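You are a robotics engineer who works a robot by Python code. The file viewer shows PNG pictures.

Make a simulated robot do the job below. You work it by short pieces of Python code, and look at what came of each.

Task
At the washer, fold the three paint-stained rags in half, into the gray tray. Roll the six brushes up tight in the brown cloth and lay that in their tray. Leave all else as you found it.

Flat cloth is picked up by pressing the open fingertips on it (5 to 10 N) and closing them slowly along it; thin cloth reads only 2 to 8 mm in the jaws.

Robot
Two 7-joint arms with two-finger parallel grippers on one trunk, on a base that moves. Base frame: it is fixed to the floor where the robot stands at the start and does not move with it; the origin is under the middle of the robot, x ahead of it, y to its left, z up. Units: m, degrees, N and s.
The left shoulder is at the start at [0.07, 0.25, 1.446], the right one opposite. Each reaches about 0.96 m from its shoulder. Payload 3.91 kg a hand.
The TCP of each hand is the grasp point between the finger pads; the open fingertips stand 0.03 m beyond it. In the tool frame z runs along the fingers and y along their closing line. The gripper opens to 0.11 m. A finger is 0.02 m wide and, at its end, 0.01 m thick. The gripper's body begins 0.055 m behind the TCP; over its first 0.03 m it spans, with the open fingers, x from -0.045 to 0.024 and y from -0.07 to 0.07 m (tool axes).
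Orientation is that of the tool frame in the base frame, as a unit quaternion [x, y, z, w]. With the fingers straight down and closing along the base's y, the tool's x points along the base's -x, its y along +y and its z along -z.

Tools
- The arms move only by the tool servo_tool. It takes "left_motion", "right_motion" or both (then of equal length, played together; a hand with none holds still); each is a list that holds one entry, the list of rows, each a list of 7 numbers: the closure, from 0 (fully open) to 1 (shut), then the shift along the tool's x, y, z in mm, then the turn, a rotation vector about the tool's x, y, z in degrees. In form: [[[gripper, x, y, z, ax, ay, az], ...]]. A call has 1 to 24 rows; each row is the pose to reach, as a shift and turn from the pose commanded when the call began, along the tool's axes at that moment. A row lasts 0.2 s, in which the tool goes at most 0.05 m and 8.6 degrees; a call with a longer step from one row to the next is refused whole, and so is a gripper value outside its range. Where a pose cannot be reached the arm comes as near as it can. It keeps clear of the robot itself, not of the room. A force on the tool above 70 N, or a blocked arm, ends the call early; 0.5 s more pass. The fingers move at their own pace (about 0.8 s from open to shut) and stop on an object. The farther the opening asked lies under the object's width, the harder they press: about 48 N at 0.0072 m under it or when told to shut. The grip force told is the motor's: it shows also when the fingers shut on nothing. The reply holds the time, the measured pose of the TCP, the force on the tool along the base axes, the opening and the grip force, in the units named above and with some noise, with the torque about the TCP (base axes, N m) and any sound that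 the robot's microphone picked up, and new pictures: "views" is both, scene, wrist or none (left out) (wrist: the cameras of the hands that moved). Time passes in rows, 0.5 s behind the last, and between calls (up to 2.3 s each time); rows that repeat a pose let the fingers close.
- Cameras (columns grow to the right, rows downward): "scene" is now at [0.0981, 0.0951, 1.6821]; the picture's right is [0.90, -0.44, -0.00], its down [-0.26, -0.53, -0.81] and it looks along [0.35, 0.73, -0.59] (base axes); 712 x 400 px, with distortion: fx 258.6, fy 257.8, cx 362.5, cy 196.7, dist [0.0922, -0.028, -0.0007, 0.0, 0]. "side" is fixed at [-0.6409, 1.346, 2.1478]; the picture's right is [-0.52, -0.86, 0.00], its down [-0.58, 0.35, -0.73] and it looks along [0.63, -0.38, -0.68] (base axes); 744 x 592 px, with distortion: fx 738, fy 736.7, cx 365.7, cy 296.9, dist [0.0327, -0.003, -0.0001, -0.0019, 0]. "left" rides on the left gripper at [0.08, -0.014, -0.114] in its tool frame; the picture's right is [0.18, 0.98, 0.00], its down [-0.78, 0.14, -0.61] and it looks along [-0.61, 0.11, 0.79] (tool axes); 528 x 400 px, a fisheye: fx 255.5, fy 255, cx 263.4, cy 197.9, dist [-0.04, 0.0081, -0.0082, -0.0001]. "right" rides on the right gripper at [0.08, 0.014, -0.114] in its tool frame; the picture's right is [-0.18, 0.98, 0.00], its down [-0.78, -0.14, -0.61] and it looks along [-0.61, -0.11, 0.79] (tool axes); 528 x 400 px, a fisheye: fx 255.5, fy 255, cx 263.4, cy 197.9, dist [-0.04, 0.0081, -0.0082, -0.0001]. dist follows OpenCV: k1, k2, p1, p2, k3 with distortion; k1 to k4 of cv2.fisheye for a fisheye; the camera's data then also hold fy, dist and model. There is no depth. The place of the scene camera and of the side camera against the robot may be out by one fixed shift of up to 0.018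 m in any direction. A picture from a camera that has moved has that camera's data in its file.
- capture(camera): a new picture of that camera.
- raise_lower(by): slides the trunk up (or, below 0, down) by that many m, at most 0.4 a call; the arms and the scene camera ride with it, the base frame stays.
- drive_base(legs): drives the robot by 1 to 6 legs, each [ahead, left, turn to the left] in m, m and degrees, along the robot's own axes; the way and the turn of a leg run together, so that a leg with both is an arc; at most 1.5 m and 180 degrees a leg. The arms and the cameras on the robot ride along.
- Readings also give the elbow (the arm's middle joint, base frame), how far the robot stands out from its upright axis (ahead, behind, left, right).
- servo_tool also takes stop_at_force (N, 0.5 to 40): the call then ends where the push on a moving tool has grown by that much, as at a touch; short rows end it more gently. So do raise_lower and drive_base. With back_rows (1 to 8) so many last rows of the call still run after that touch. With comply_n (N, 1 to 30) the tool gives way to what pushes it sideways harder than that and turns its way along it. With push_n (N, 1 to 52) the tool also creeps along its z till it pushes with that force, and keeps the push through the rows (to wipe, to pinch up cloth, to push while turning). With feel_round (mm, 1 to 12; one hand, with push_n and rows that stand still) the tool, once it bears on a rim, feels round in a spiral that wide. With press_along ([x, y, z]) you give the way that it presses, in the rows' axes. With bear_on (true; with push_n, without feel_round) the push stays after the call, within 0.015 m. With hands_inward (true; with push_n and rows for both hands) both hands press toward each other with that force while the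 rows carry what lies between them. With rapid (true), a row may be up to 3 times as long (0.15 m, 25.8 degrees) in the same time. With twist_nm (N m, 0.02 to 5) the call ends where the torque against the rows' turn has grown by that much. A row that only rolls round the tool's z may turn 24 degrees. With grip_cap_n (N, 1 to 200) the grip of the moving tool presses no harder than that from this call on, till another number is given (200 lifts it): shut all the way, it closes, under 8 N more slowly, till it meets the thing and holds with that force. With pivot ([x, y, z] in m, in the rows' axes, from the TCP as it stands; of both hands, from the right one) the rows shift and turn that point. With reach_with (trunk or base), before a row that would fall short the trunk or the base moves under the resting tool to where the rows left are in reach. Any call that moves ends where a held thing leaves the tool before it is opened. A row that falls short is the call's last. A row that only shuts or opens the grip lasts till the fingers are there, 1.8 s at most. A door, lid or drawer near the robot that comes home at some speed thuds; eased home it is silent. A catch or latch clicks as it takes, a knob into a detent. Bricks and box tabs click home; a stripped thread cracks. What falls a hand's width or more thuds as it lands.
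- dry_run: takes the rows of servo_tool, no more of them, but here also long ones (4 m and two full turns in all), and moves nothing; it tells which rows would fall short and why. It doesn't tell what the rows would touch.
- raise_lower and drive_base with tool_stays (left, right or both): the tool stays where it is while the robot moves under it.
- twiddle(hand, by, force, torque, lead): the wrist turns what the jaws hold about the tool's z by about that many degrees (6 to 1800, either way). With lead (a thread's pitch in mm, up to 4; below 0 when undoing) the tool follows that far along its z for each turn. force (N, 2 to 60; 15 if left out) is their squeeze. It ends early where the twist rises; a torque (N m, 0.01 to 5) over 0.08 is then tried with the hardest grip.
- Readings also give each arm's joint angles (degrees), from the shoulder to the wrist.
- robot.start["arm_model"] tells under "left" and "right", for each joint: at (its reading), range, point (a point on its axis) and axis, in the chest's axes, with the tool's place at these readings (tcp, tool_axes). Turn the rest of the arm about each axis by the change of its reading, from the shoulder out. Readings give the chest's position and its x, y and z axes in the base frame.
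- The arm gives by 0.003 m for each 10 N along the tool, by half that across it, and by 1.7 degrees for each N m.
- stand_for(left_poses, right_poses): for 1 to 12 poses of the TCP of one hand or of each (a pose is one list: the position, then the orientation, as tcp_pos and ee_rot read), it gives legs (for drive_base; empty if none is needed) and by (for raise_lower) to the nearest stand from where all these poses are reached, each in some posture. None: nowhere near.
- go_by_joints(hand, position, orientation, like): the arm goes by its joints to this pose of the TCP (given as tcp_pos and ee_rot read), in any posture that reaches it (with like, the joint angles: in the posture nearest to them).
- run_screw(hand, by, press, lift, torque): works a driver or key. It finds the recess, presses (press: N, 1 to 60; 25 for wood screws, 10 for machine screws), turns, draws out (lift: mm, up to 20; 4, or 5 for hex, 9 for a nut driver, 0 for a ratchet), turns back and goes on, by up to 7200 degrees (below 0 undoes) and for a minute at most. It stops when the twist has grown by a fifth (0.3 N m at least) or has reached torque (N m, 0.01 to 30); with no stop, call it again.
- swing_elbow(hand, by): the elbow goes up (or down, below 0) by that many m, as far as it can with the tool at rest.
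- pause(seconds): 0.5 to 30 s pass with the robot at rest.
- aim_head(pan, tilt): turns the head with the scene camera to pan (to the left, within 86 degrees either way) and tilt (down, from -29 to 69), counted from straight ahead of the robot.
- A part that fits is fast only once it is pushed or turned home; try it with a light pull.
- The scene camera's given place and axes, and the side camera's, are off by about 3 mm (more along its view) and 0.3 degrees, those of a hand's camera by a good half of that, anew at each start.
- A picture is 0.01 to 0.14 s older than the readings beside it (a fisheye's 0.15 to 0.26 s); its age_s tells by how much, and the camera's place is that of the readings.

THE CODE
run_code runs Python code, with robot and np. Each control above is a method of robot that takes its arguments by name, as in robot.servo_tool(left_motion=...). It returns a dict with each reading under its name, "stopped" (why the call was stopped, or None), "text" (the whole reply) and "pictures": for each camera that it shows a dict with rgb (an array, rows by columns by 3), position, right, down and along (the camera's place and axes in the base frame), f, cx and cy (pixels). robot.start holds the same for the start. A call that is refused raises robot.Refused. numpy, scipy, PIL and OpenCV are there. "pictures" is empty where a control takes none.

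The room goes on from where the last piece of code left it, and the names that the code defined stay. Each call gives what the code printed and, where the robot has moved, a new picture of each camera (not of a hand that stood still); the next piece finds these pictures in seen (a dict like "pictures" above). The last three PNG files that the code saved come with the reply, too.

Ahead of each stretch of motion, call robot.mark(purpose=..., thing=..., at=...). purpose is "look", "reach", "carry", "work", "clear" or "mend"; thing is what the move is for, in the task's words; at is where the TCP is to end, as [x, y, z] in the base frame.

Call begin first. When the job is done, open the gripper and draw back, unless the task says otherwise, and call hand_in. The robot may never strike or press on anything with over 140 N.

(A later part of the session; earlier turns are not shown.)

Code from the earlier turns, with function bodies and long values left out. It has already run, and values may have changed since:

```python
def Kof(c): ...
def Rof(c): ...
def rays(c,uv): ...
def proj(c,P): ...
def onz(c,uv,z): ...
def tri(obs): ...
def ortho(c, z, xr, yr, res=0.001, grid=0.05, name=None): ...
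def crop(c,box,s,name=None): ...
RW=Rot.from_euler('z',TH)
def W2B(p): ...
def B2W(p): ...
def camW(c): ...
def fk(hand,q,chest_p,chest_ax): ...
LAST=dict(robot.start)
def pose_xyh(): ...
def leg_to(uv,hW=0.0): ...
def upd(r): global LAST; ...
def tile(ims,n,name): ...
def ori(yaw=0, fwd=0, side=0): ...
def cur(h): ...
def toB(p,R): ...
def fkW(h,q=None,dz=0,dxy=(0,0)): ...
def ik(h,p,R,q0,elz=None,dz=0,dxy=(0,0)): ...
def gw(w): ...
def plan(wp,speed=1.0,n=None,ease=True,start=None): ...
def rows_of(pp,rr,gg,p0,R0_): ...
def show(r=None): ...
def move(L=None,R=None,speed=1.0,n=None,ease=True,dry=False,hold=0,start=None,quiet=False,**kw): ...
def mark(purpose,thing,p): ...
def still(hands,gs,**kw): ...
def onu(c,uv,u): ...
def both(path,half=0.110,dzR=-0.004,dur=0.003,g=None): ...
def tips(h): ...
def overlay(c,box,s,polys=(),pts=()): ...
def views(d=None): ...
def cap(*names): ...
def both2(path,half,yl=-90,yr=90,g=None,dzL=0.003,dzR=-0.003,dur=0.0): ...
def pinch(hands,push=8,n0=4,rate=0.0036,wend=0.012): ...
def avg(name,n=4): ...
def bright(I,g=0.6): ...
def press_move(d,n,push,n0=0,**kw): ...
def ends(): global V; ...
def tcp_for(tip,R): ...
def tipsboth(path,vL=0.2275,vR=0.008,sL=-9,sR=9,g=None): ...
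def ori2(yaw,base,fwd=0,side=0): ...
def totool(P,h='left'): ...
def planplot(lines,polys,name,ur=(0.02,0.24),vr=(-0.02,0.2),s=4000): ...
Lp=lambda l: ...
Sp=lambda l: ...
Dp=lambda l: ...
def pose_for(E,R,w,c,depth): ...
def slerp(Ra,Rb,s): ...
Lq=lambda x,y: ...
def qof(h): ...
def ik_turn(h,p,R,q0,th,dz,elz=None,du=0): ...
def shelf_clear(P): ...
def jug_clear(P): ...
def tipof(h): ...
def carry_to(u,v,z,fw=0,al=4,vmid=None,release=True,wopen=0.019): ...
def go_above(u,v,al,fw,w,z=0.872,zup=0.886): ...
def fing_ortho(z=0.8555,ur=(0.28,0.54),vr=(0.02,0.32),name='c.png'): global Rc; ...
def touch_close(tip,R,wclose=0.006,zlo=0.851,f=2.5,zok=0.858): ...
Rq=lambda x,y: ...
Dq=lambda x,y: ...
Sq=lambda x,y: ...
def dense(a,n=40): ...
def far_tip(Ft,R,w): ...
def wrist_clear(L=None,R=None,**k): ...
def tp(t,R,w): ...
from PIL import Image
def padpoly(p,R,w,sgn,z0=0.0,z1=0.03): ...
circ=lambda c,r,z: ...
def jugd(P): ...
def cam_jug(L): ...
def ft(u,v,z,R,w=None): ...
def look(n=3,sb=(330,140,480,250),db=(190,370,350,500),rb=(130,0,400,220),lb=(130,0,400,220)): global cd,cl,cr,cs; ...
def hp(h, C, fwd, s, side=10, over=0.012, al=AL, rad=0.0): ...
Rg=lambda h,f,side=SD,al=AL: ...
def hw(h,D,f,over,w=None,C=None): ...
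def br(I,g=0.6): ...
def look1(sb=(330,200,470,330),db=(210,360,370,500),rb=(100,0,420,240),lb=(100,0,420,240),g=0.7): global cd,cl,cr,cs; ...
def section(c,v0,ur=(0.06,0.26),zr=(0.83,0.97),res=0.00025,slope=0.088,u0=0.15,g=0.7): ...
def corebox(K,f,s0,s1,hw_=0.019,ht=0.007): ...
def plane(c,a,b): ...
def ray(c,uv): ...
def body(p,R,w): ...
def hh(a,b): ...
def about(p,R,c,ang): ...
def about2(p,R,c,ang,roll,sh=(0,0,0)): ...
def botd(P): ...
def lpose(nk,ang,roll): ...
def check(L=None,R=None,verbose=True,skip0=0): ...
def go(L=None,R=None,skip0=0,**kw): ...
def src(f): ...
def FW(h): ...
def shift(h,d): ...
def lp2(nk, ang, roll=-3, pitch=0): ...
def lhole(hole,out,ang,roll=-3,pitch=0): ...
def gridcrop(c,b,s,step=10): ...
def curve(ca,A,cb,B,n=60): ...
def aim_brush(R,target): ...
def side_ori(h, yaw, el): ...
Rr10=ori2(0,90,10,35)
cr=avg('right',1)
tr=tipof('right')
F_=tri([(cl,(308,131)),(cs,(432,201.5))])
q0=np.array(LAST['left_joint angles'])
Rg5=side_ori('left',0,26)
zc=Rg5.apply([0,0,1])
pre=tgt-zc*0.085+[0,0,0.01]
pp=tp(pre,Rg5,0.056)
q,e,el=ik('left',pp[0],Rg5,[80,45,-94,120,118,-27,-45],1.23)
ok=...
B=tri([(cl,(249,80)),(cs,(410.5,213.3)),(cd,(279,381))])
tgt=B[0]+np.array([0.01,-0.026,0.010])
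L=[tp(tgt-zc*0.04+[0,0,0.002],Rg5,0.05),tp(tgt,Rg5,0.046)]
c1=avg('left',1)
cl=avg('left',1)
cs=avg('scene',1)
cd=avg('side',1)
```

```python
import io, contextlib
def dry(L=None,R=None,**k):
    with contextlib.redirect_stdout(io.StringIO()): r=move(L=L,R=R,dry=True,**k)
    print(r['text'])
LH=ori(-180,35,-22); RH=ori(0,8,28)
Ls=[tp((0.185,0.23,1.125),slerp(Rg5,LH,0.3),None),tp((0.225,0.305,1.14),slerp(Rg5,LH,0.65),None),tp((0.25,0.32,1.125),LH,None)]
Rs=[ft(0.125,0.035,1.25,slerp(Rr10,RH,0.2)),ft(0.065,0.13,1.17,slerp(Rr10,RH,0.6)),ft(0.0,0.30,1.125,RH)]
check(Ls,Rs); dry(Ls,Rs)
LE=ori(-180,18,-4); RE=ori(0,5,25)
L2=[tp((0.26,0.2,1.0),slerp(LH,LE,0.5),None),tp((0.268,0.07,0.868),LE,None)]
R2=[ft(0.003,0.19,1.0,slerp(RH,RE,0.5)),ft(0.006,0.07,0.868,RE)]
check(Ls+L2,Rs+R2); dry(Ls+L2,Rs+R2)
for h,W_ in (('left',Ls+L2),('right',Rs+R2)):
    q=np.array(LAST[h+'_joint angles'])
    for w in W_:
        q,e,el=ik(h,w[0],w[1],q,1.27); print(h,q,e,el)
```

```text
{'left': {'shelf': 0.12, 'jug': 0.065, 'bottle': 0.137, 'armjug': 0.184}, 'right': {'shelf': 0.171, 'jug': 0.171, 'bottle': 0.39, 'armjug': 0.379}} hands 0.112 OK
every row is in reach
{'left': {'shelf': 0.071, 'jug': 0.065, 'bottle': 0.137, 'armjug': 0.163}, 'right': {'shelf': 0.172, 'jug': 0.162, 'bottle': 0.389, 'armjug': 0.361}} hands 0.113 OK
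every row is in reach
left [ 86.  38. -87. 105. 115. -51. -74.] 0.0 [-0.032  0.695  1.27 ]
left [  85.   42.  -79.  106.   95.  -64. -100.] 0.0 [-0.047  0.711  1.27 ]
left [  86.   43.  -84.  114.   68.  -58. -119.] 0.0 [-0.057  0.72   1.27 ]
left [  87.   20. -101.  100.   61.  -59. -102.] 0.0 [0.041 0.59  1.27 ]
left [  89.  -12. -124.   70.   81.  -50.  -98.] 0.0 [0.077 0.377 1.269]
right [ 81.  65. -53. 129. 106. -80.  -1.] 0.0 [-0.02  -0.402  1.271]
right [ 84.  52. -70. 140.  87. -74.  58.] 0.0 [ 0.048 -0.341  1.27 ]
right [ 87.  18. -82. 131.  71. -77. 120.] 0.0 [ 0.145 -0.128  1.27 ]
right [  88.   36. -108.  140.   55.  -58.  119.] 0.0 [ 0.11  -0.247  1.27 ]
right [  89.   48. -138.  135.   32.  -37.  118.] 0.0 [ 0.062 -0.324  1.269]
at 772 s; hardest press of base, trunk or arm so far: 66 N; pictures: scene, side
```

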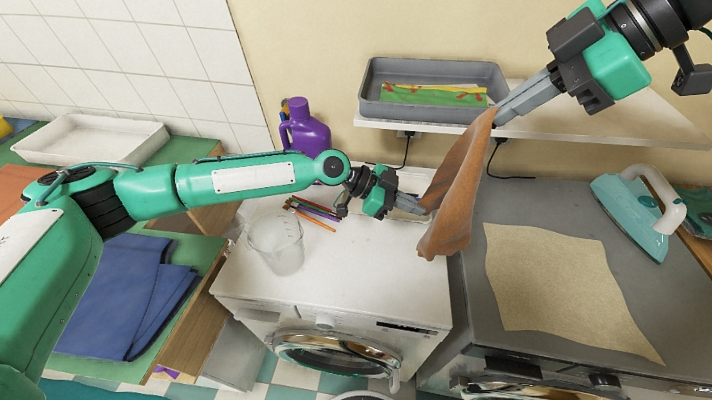

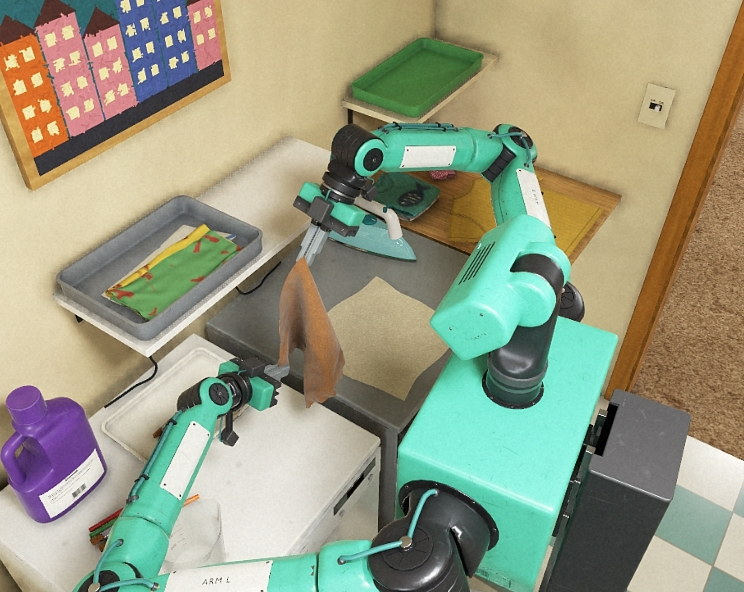

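```python
mark('carry','brown cloth, spread again',Ls[-1][0])
r=go(L=Ls,R=Rs,speed=0.7,hold=2)
look1((250,100,450,330),(130,330,380,590),(100,0,450,260),(100,0,450,260))
```

```text
{'left': {'shelf': 0.12, 'jug': 0.065, 'bottle': 0.137, 'armjug': 0.184}, 'right': {'shelf': 0.171, 'jug': 0.171, 'bottle': 0.39, 'armjug': 0.379}} hands 0.112 OK
L [0.2338 0.3314 1.148 ] z [ 0.53 -0.38 -0.76] y [-0.22 -0.93  0.31] F [ 0.7  0.6 -0.7] w 0.0017 gf 47.9 q [  92   43  -92  114   69  -53 -117] el [-0.06  0.72  1.3 ]
R [-0.0035  0.286   1.1501] z [ 0.12  0.47 -0.87] y [-0.07  0.88  0.46] F [ 0.2 -0.6 -0.6] w 0.0017 gf 47.8 q [ 97  19 -91 132  74 -67 124] el [ 0.14 -0.13  1.34]
t 779.3 chest z 1.2889 stopped None ["left joints allow a turn about the tool's z of: [60.0, -340.0]", "right joints allow a turn about the tool's z of: [50.0, -360.0]", 'hardest press of base, trunk or arm so far: 66 N', 'stops so far: 2']
at 780 s; hardest press of base, trunk or arm so far: 66 N; pictures: scene, right, left, side, a.png
```

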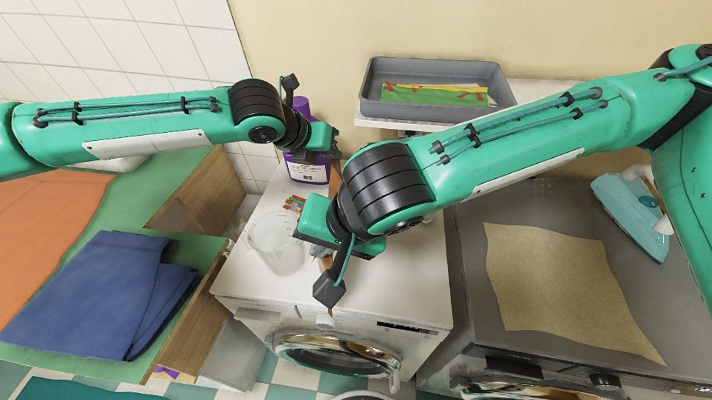

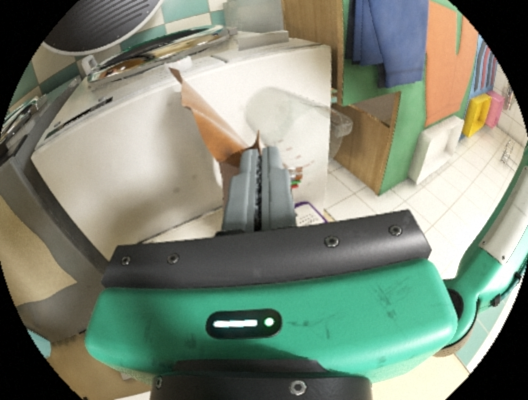

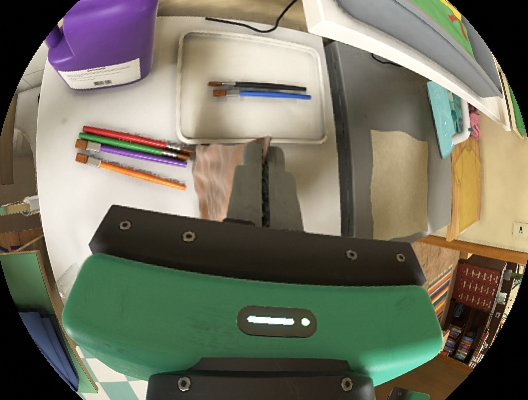

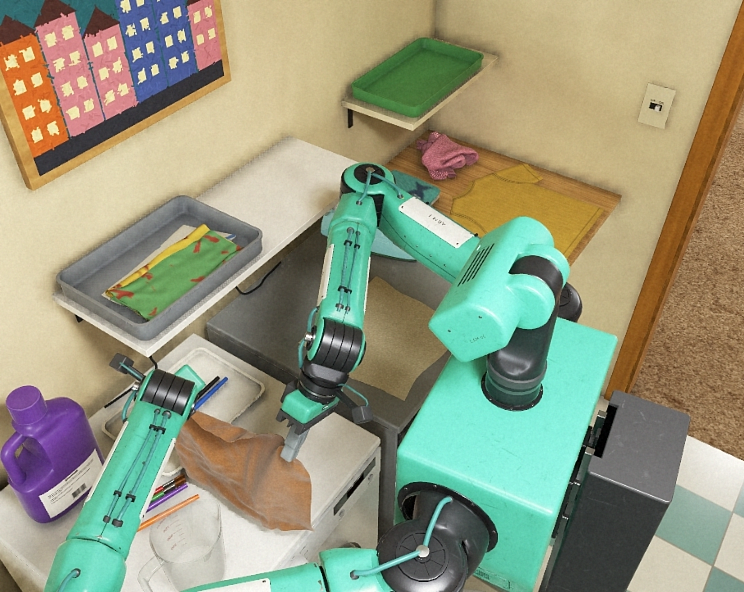

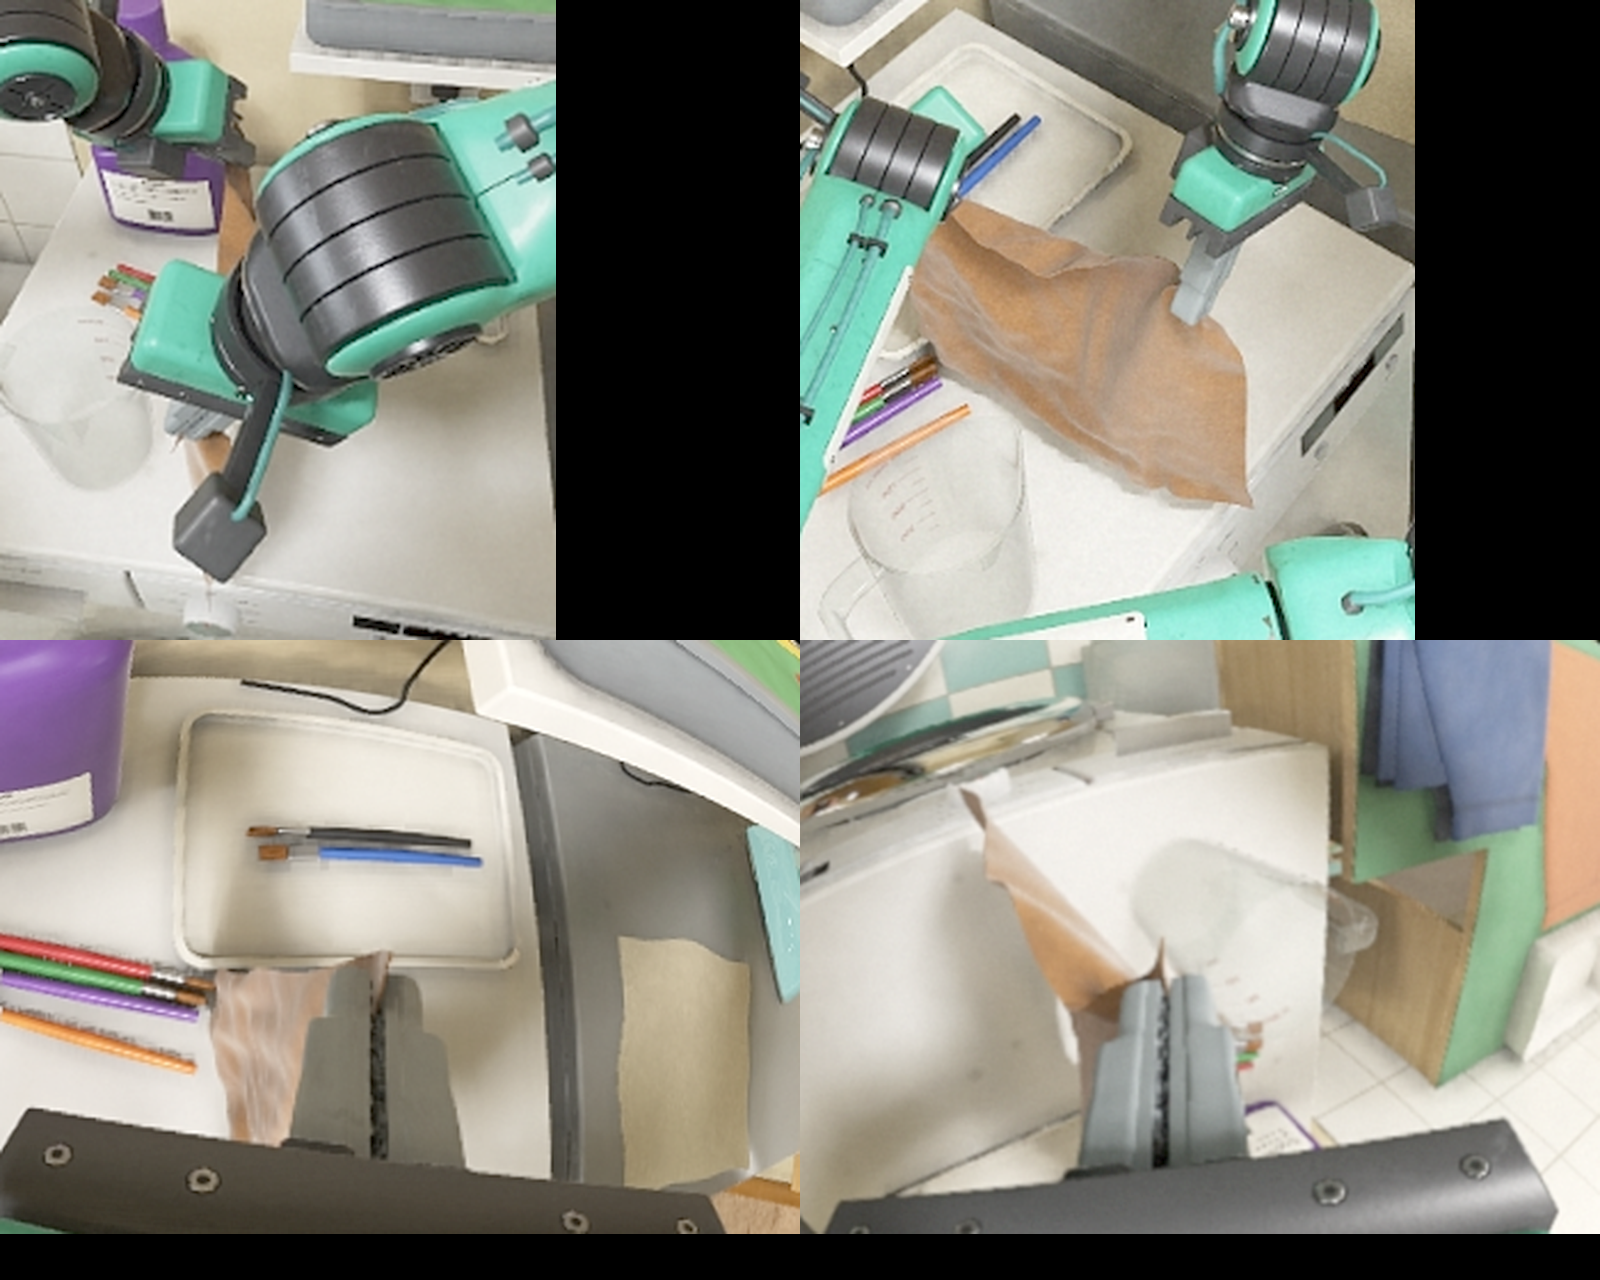

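```python
a=tri([(cd,(313.5,535)),(cr,(170.5,66))]); print(a); b=onz(cl,(193,146),0.87); print(b, onz(cl,(193,146),0.89),tipof('left'),tipof('right'))
```

```text
(array([-0.0283,  0.2899,  0.8897]), [0.0021, 0.0021])
[[0.2923 0.3262 0.87  ]] [[0.2897 0.3292 0.89  ]] [0.2498 0.3201 1.1253] [0.0001 0.3    1.1239]
at 780 s; hardest press of base, trunk or arm so far: 66 N; pictures: none, as the robot has not moved
```

```python
L2=[tp((0.256,0.325,1.10),LH,None),tp((0.258,0.285,1.062),slerp(LH,LE,0.15),None),tp((0.26,0.18,0.975),slerp(LH,LE,0.55),None),tp((0.262,0.095,0.895),slerp(LH,LE,0.9),None),tp((0.263,0.064,0.869),LE,None)]
R2=[ft(-0.012,0.33,1.10,RH),ft(-0.015,0.29,1.062,slerp(RH,RE,0.15)),ft(-0.014,0.182,0.975,slerp(RH,RE,0.55)),ft(-0.013,0.095,0.893,slerp(RH,RE,0.9)),ft(-0.012,0.064,0.866,RE)]
mark('carry','brown cloth, spread again',L2[-1][0])
r=go(L=L2,R=R2,speed=0.5)
look1((290,170,480,340),(170,340,400,580),(50,0,450,260),(100,0,500,260))
```

```text
{'left': {'shelf': 0.076, 'jug': 0.096, 'bottle': 0.141, 'armjug': 0.211}, 'right': {'shelf': 0.188, 'jug': 0.14, 'bottle': 0.389, 'armjug': 0.339}} hands 0.119 OK
L [0.2543 0.065  0.8978] z [ 0.31 -0.07 -0.95] y [-0.02 -1.    0.07] F [ 0.   0.5 -0.6] w 0.0017 gf 48.3 q [  75   -6 -103   70   61  -66 -102] el [0.06 0.41 1.18]
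R [-0.0161  0.0504  0.8952] z [ 0.08  0.42 -0.9 ] y [-0.03  0.91  0.42] F [-0.3 -0.6 -0.3] w 0.0017 gf 47.8 q [  75   57 -123  138   35  -45  106] el [ 0.01 -0.36  1.22]
t 786.2 chest z 1.2904 stopped None ["left joints allow a turn about the tool's z of: [70.0, -270.0]", "right joints allow a turn about the tool's z of: [80.0, -300.0]", 'hardest press of base, trunk or arm so far: 66 N', 'stops so far: 2']
at 786 s; hardest press of base, trunk or arm so far: 66 N; pictures: scene, right, left, side, a.png
```

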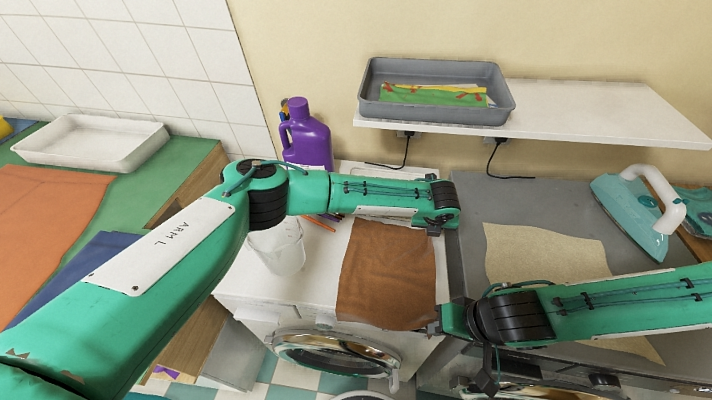

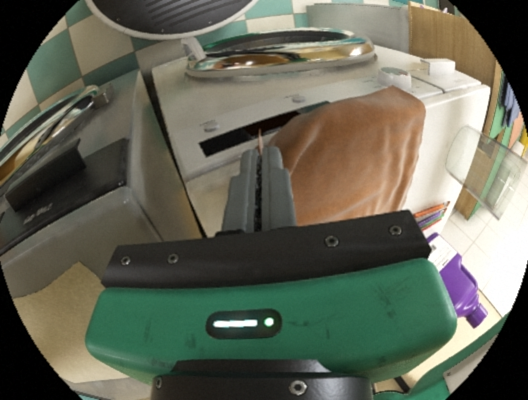

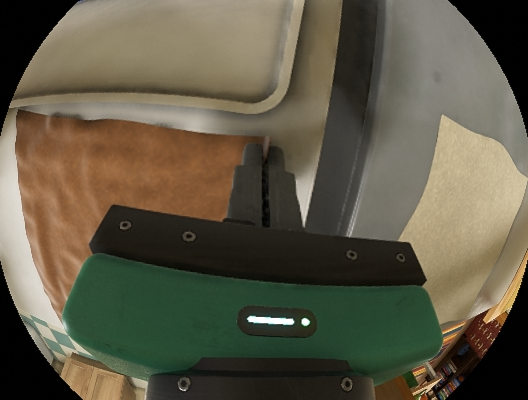

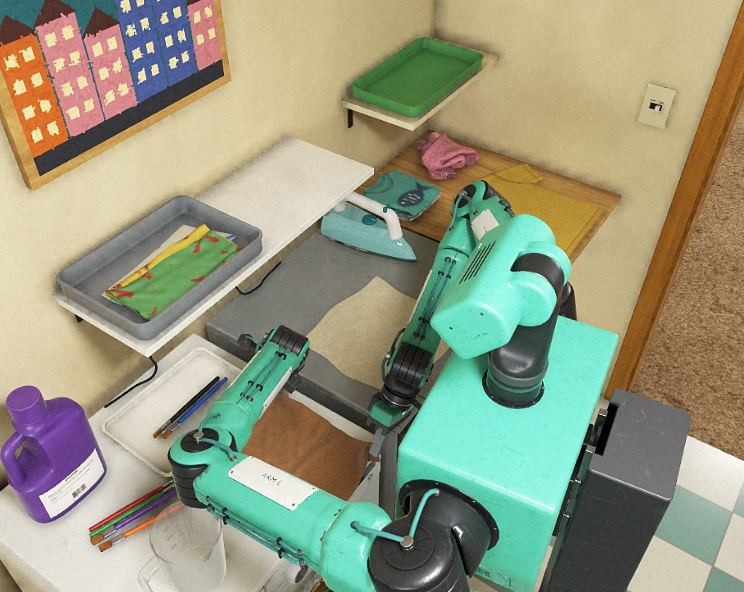

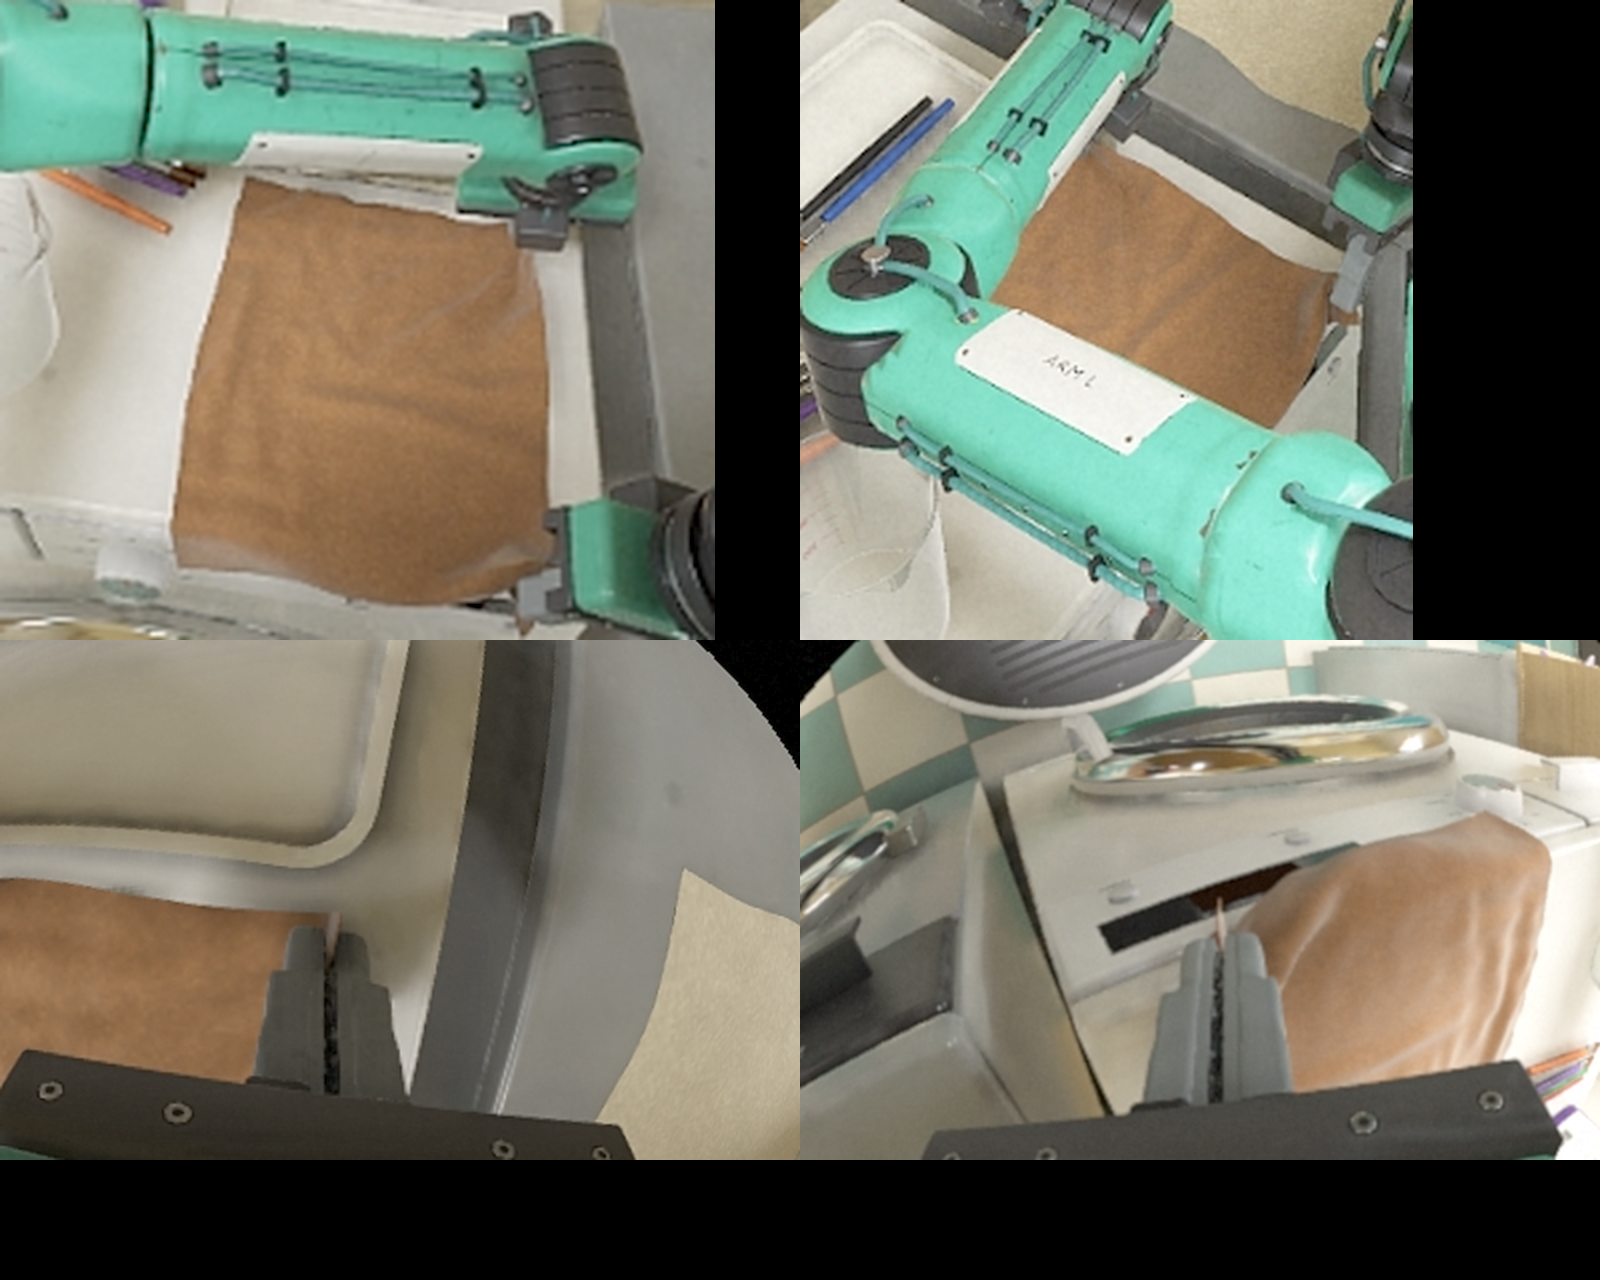

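```python
cs=avg('scene',3); cl=avg('left',2)
tile([br(ortho(cs,0.855,(-0.08,0.34),(-0.02,0.42),0.0005,0.05),0.7),br(ortho(cl,0.855,(-0.08,0.34),(-0.02,0.42),0.0005,0.05),0.7)],2,'a.png')
```

```text
at 786 s; hardest press of base, trunk or arm so far: 66 N; pictures: a.png
```

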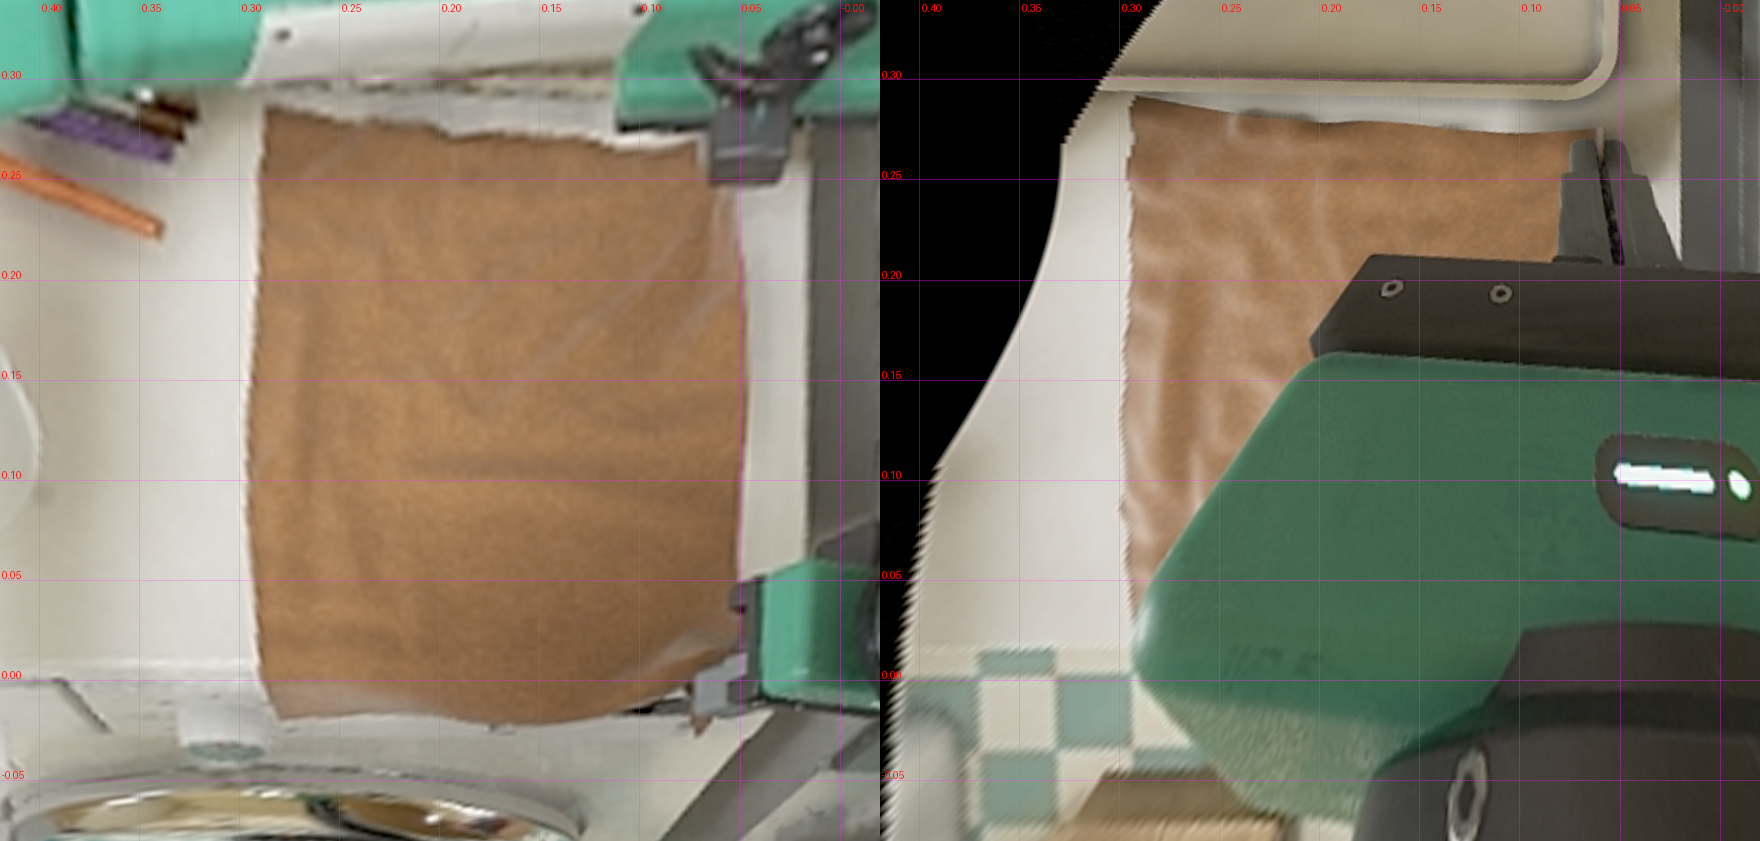

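```python
mark('carry','brown cloth, spread again',tp((0.276,0.061,0.866),LE,None)[0])
r=go(L=[tp((0.275,0.061,0.866),LE,None)],R=[ft(-0.001,0.06,0.865,RE)],n=3,quiet=True)
mark('clear','brown cloth',(0.25,0.1,0.95))
r=go(L=[tp((0.275,0.057,0.866),LE,0.035)],R=[ft(-0.001,0.055,0.865,RE,0.035)],n=3,ease=False,quiet=True)
Rl4r=ori2(-19,-90,0,4); Rrm=ori2(0,90,20,8)
L=[tp((0.268,0.06,0.9),ori(-178,24,-6),0.04),tp((0.25,0.2,0.965),ori(-150,18,-6),0.06),tp((0.27,0.37,0.965),slerp(ori(-150,18,-6),Rl4r,0.8),0.082),tp((0.282,0.418,0.925),Rl4r,0.085)]
R=[ft(0.003,0.052,0.9,RE,0.04),ft(0.04,0.04,0.95,slerp(RE,Rrm,0.3),0.04),ft(0.12,0.04,0.97,slerp(RE,Rrm,0.75),0.045),ft(0.2,0.06,0.96,Rrm,0.045)]
mark('reach','four brushes',L[-1][0])
r=go(L=L,R=R,speed=1.0)
cs=avg('scene',2); cl=avg('left',2); cr=avg('right',2); cd=avg('side',1)
tile([br(ortho(cs,0.855,(-0.06,0.42),(-0.02,0.58),0.0007,0.05),0.7),br(ortho(cl,0.859,(0.18,0.38),(0.3,0.56),0.0003,0.02),0.7)],2,'a.png')
```

```text
{'left': {'shelf': 0.145, 'jug': 0.24, 'bottle': 0.278, 'armjug': 0.167}, 'right': {'shelf': 0.312, 'jug': 0.306, 'bottle': 0.484, 'armjug': 0.432}} hands 0.153 OK
{'left': {'shelf': 0.144, 'jug': 0.245, 'bottle': 0.279, 'armjug': 0.169}, 'right': {'shelf': 0.311, 'jug': 0.308, 'bottle': 0.486, 'armjug': 0.433}} hands 0.153 OK
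{'left': {'shelf': 0.065, 'jug': 0.037, 'bottle': 0.045, 'armjug': 0.165}, 'right': {'shelf': 0.166, 'jug': 0.28, 'bottle': 0.35, 'armjug': 0.382}} hands 0.129 NOT OK
Traceback (most recent call last):
  File "code274", line 10, in <module>
    r=go(L=L,R=R,speed=1.0)
  File "code192", line 22, in go
    if not check(L,R,skip0=skip0): raise RuntimeError('clearance')
                                   ^^^^^^^^^^^^^^^^^^^^^^^^^^^^^^^
RuntimeError: clearance
at 789 s; hardest press of base, trunk or arm so far: 66 N; pictures: scene, right, left, side
```

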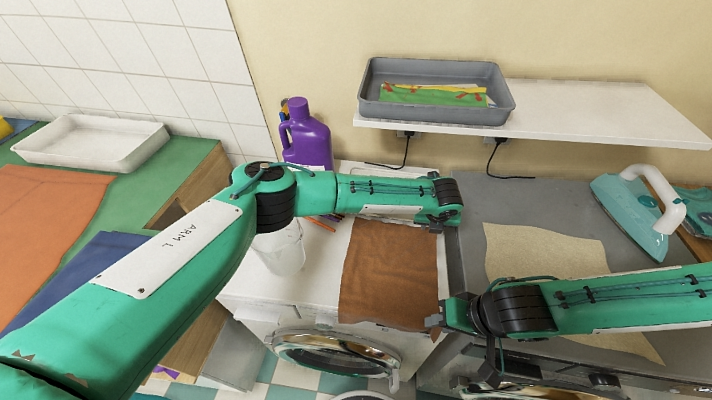

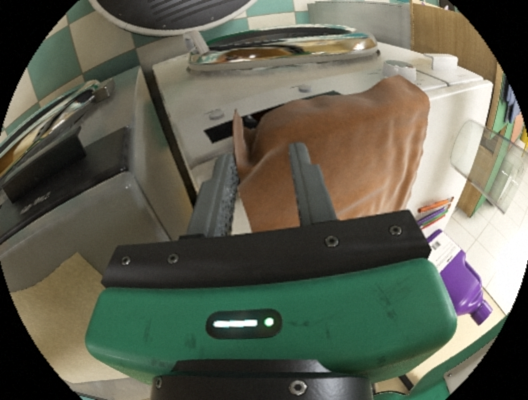

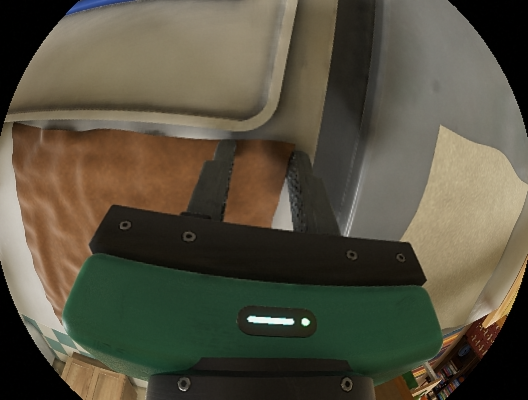

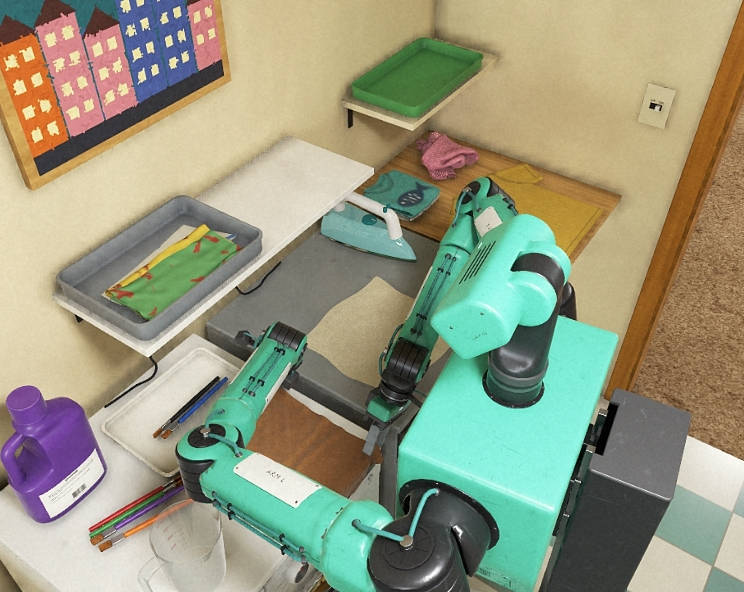

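```python
L=[tp((0.262,0.057,0.895),ori(-178,24,-6),0.04),tp((0.225,0.2,0.93),ori(-150,18,-6),0.06),tp((0.268,0.37,0.945),slerp(ori(-150,18,-6),Rl4r,0.8),0.082),tp((0.282,0.418,0.92),Rl4r,0.085)]
R=[ft(0.003,0.035,0.885,RE,0.04),ft(0.04,0.02,0.94,slerp(RE,Rrm,0.3),0.04),ft(0.12,0.03,0.96,slerp(RE,Rrm,0.75),0.045),ft(0.2,0.05,0.95,Rrm,0.045)]
mark('reach','four brushes',L[-1][0])
r=go(L=L,R=R,speed=1.0)
cs=avg('scene',2); cl=avg('left',2); cr=avg('right',2); cd=avg('side',1)
tile([br(ortho(cs,0.855,(-0.06,0.42),(-0.02,0.58),0.0007,0.05),0.7),br(ortho(cl,0.859,(0.18,0.38),(0.3,0.56),0.0003,0.02),0.7)],2,'a.png')
```

```text
{'left': {'shelf': 0.102, 'jug': 0.036, 'bottle': 0.045, 'armjug': 0.155}, 'right': {'shelf': 0.17, 'jug': 0.289, 'bottle': 0.359, 'armjug': 0.389}} hands 0.121 OK
L [0.2824 0.4166 0.9492] z [ 0.03  0.06 -1.  ] y [ 0.94 -0.33  0.  ] F [ 0.  -0.2 -0.3] w 0.0858 gf 0.1 q [ 77  29 -92  80  76 -81 -64] el [-0.    0.65  1.21]
R [0.189  0.0461 0.9781] z [ 0.34  0.14 -0.93] y [-0.94 -0.   -0.34] F [-0.  -0.5 -0.4] w 0.0432 gf 0.0 q [  99   46 -124  122   57  -56    5] el [ 0.07 -0.31  1.32]
t 793.0 chest z 1.2905 stopped None ["left joints allow a turn about the tool's z of: [100.0, -240.0]", "right joints allow a turn about the tool's z of: [180.0, -190.0]", 'hardest press of base, trunk or arm so far: 66 N', 'stops so far: 2']
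at 793 s; hardest press of base, trunk or arm so far: 66 N; pictures: scene, right, left, side, a.png
```

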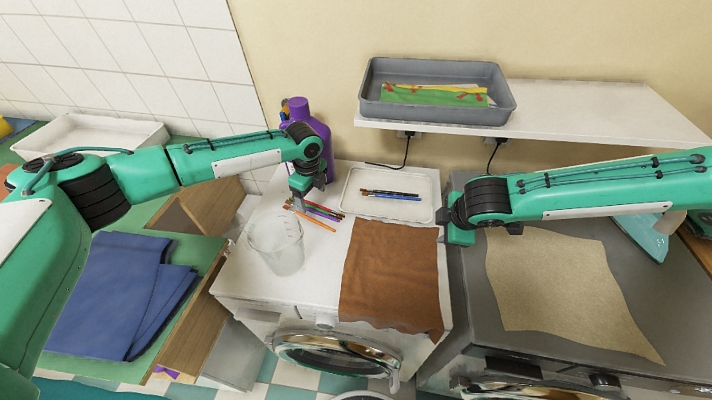

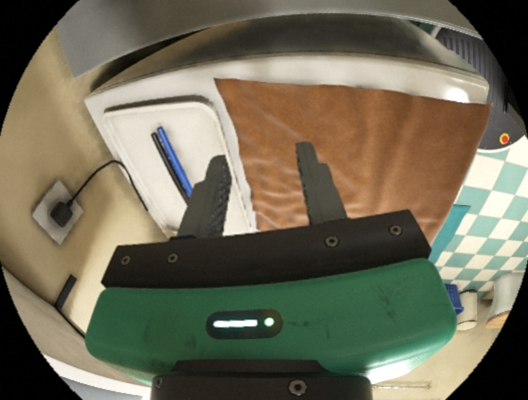

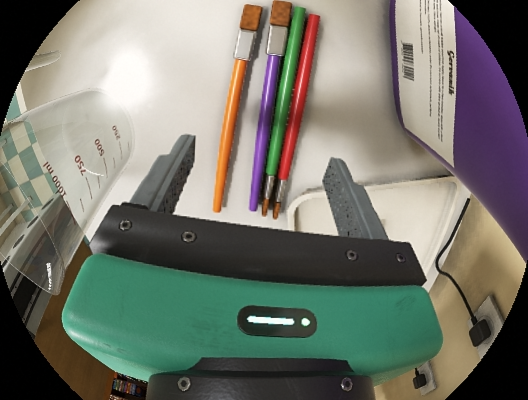

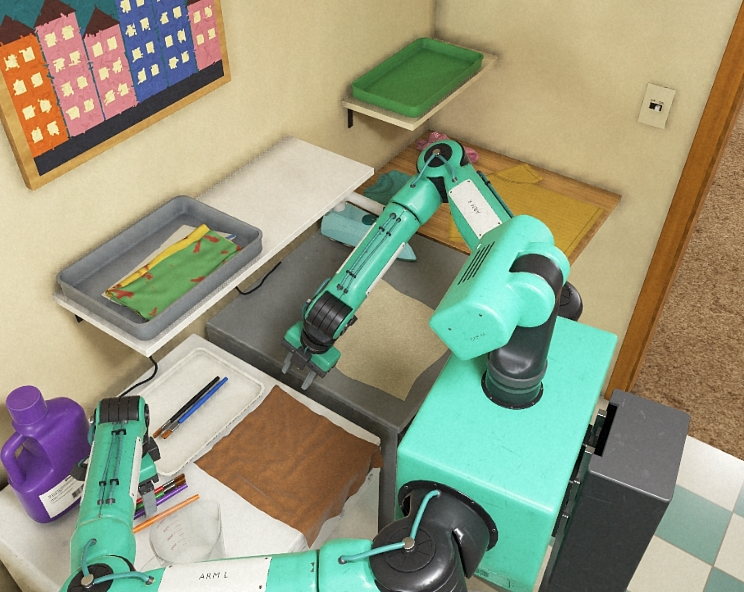

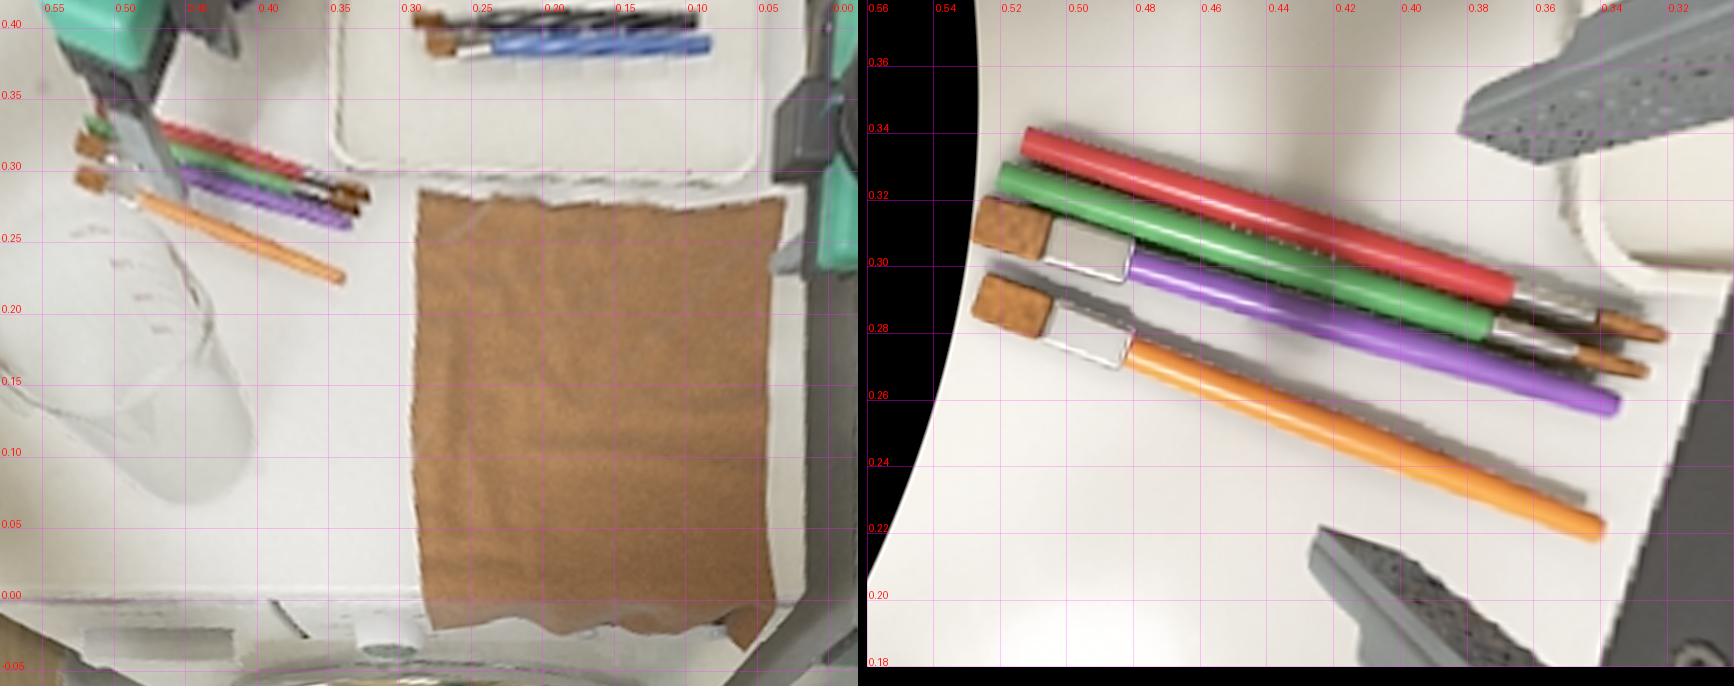

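```python
look1()
A=ortho(cl,0.864,(0.19,0.38),(0.29,0.56),res=0.0003,grid=0.02)
br(A,0.8).save('b.png')
print(cur('left')[0],tipof('left'),tipof('right'))
Image.fromarray(cs['rgb']).resize((1424,800),Image.BICUBIC).save('c.png')
```

```text
[0.2824 0.4166 0.9492] [0.2832 0.4185 0.9193] [0.1992 0.0502 0.9502]
at 793 s; hardest press of base, trunk or arm so far: 66 N; pictures: a.png, b.png, c.png
```

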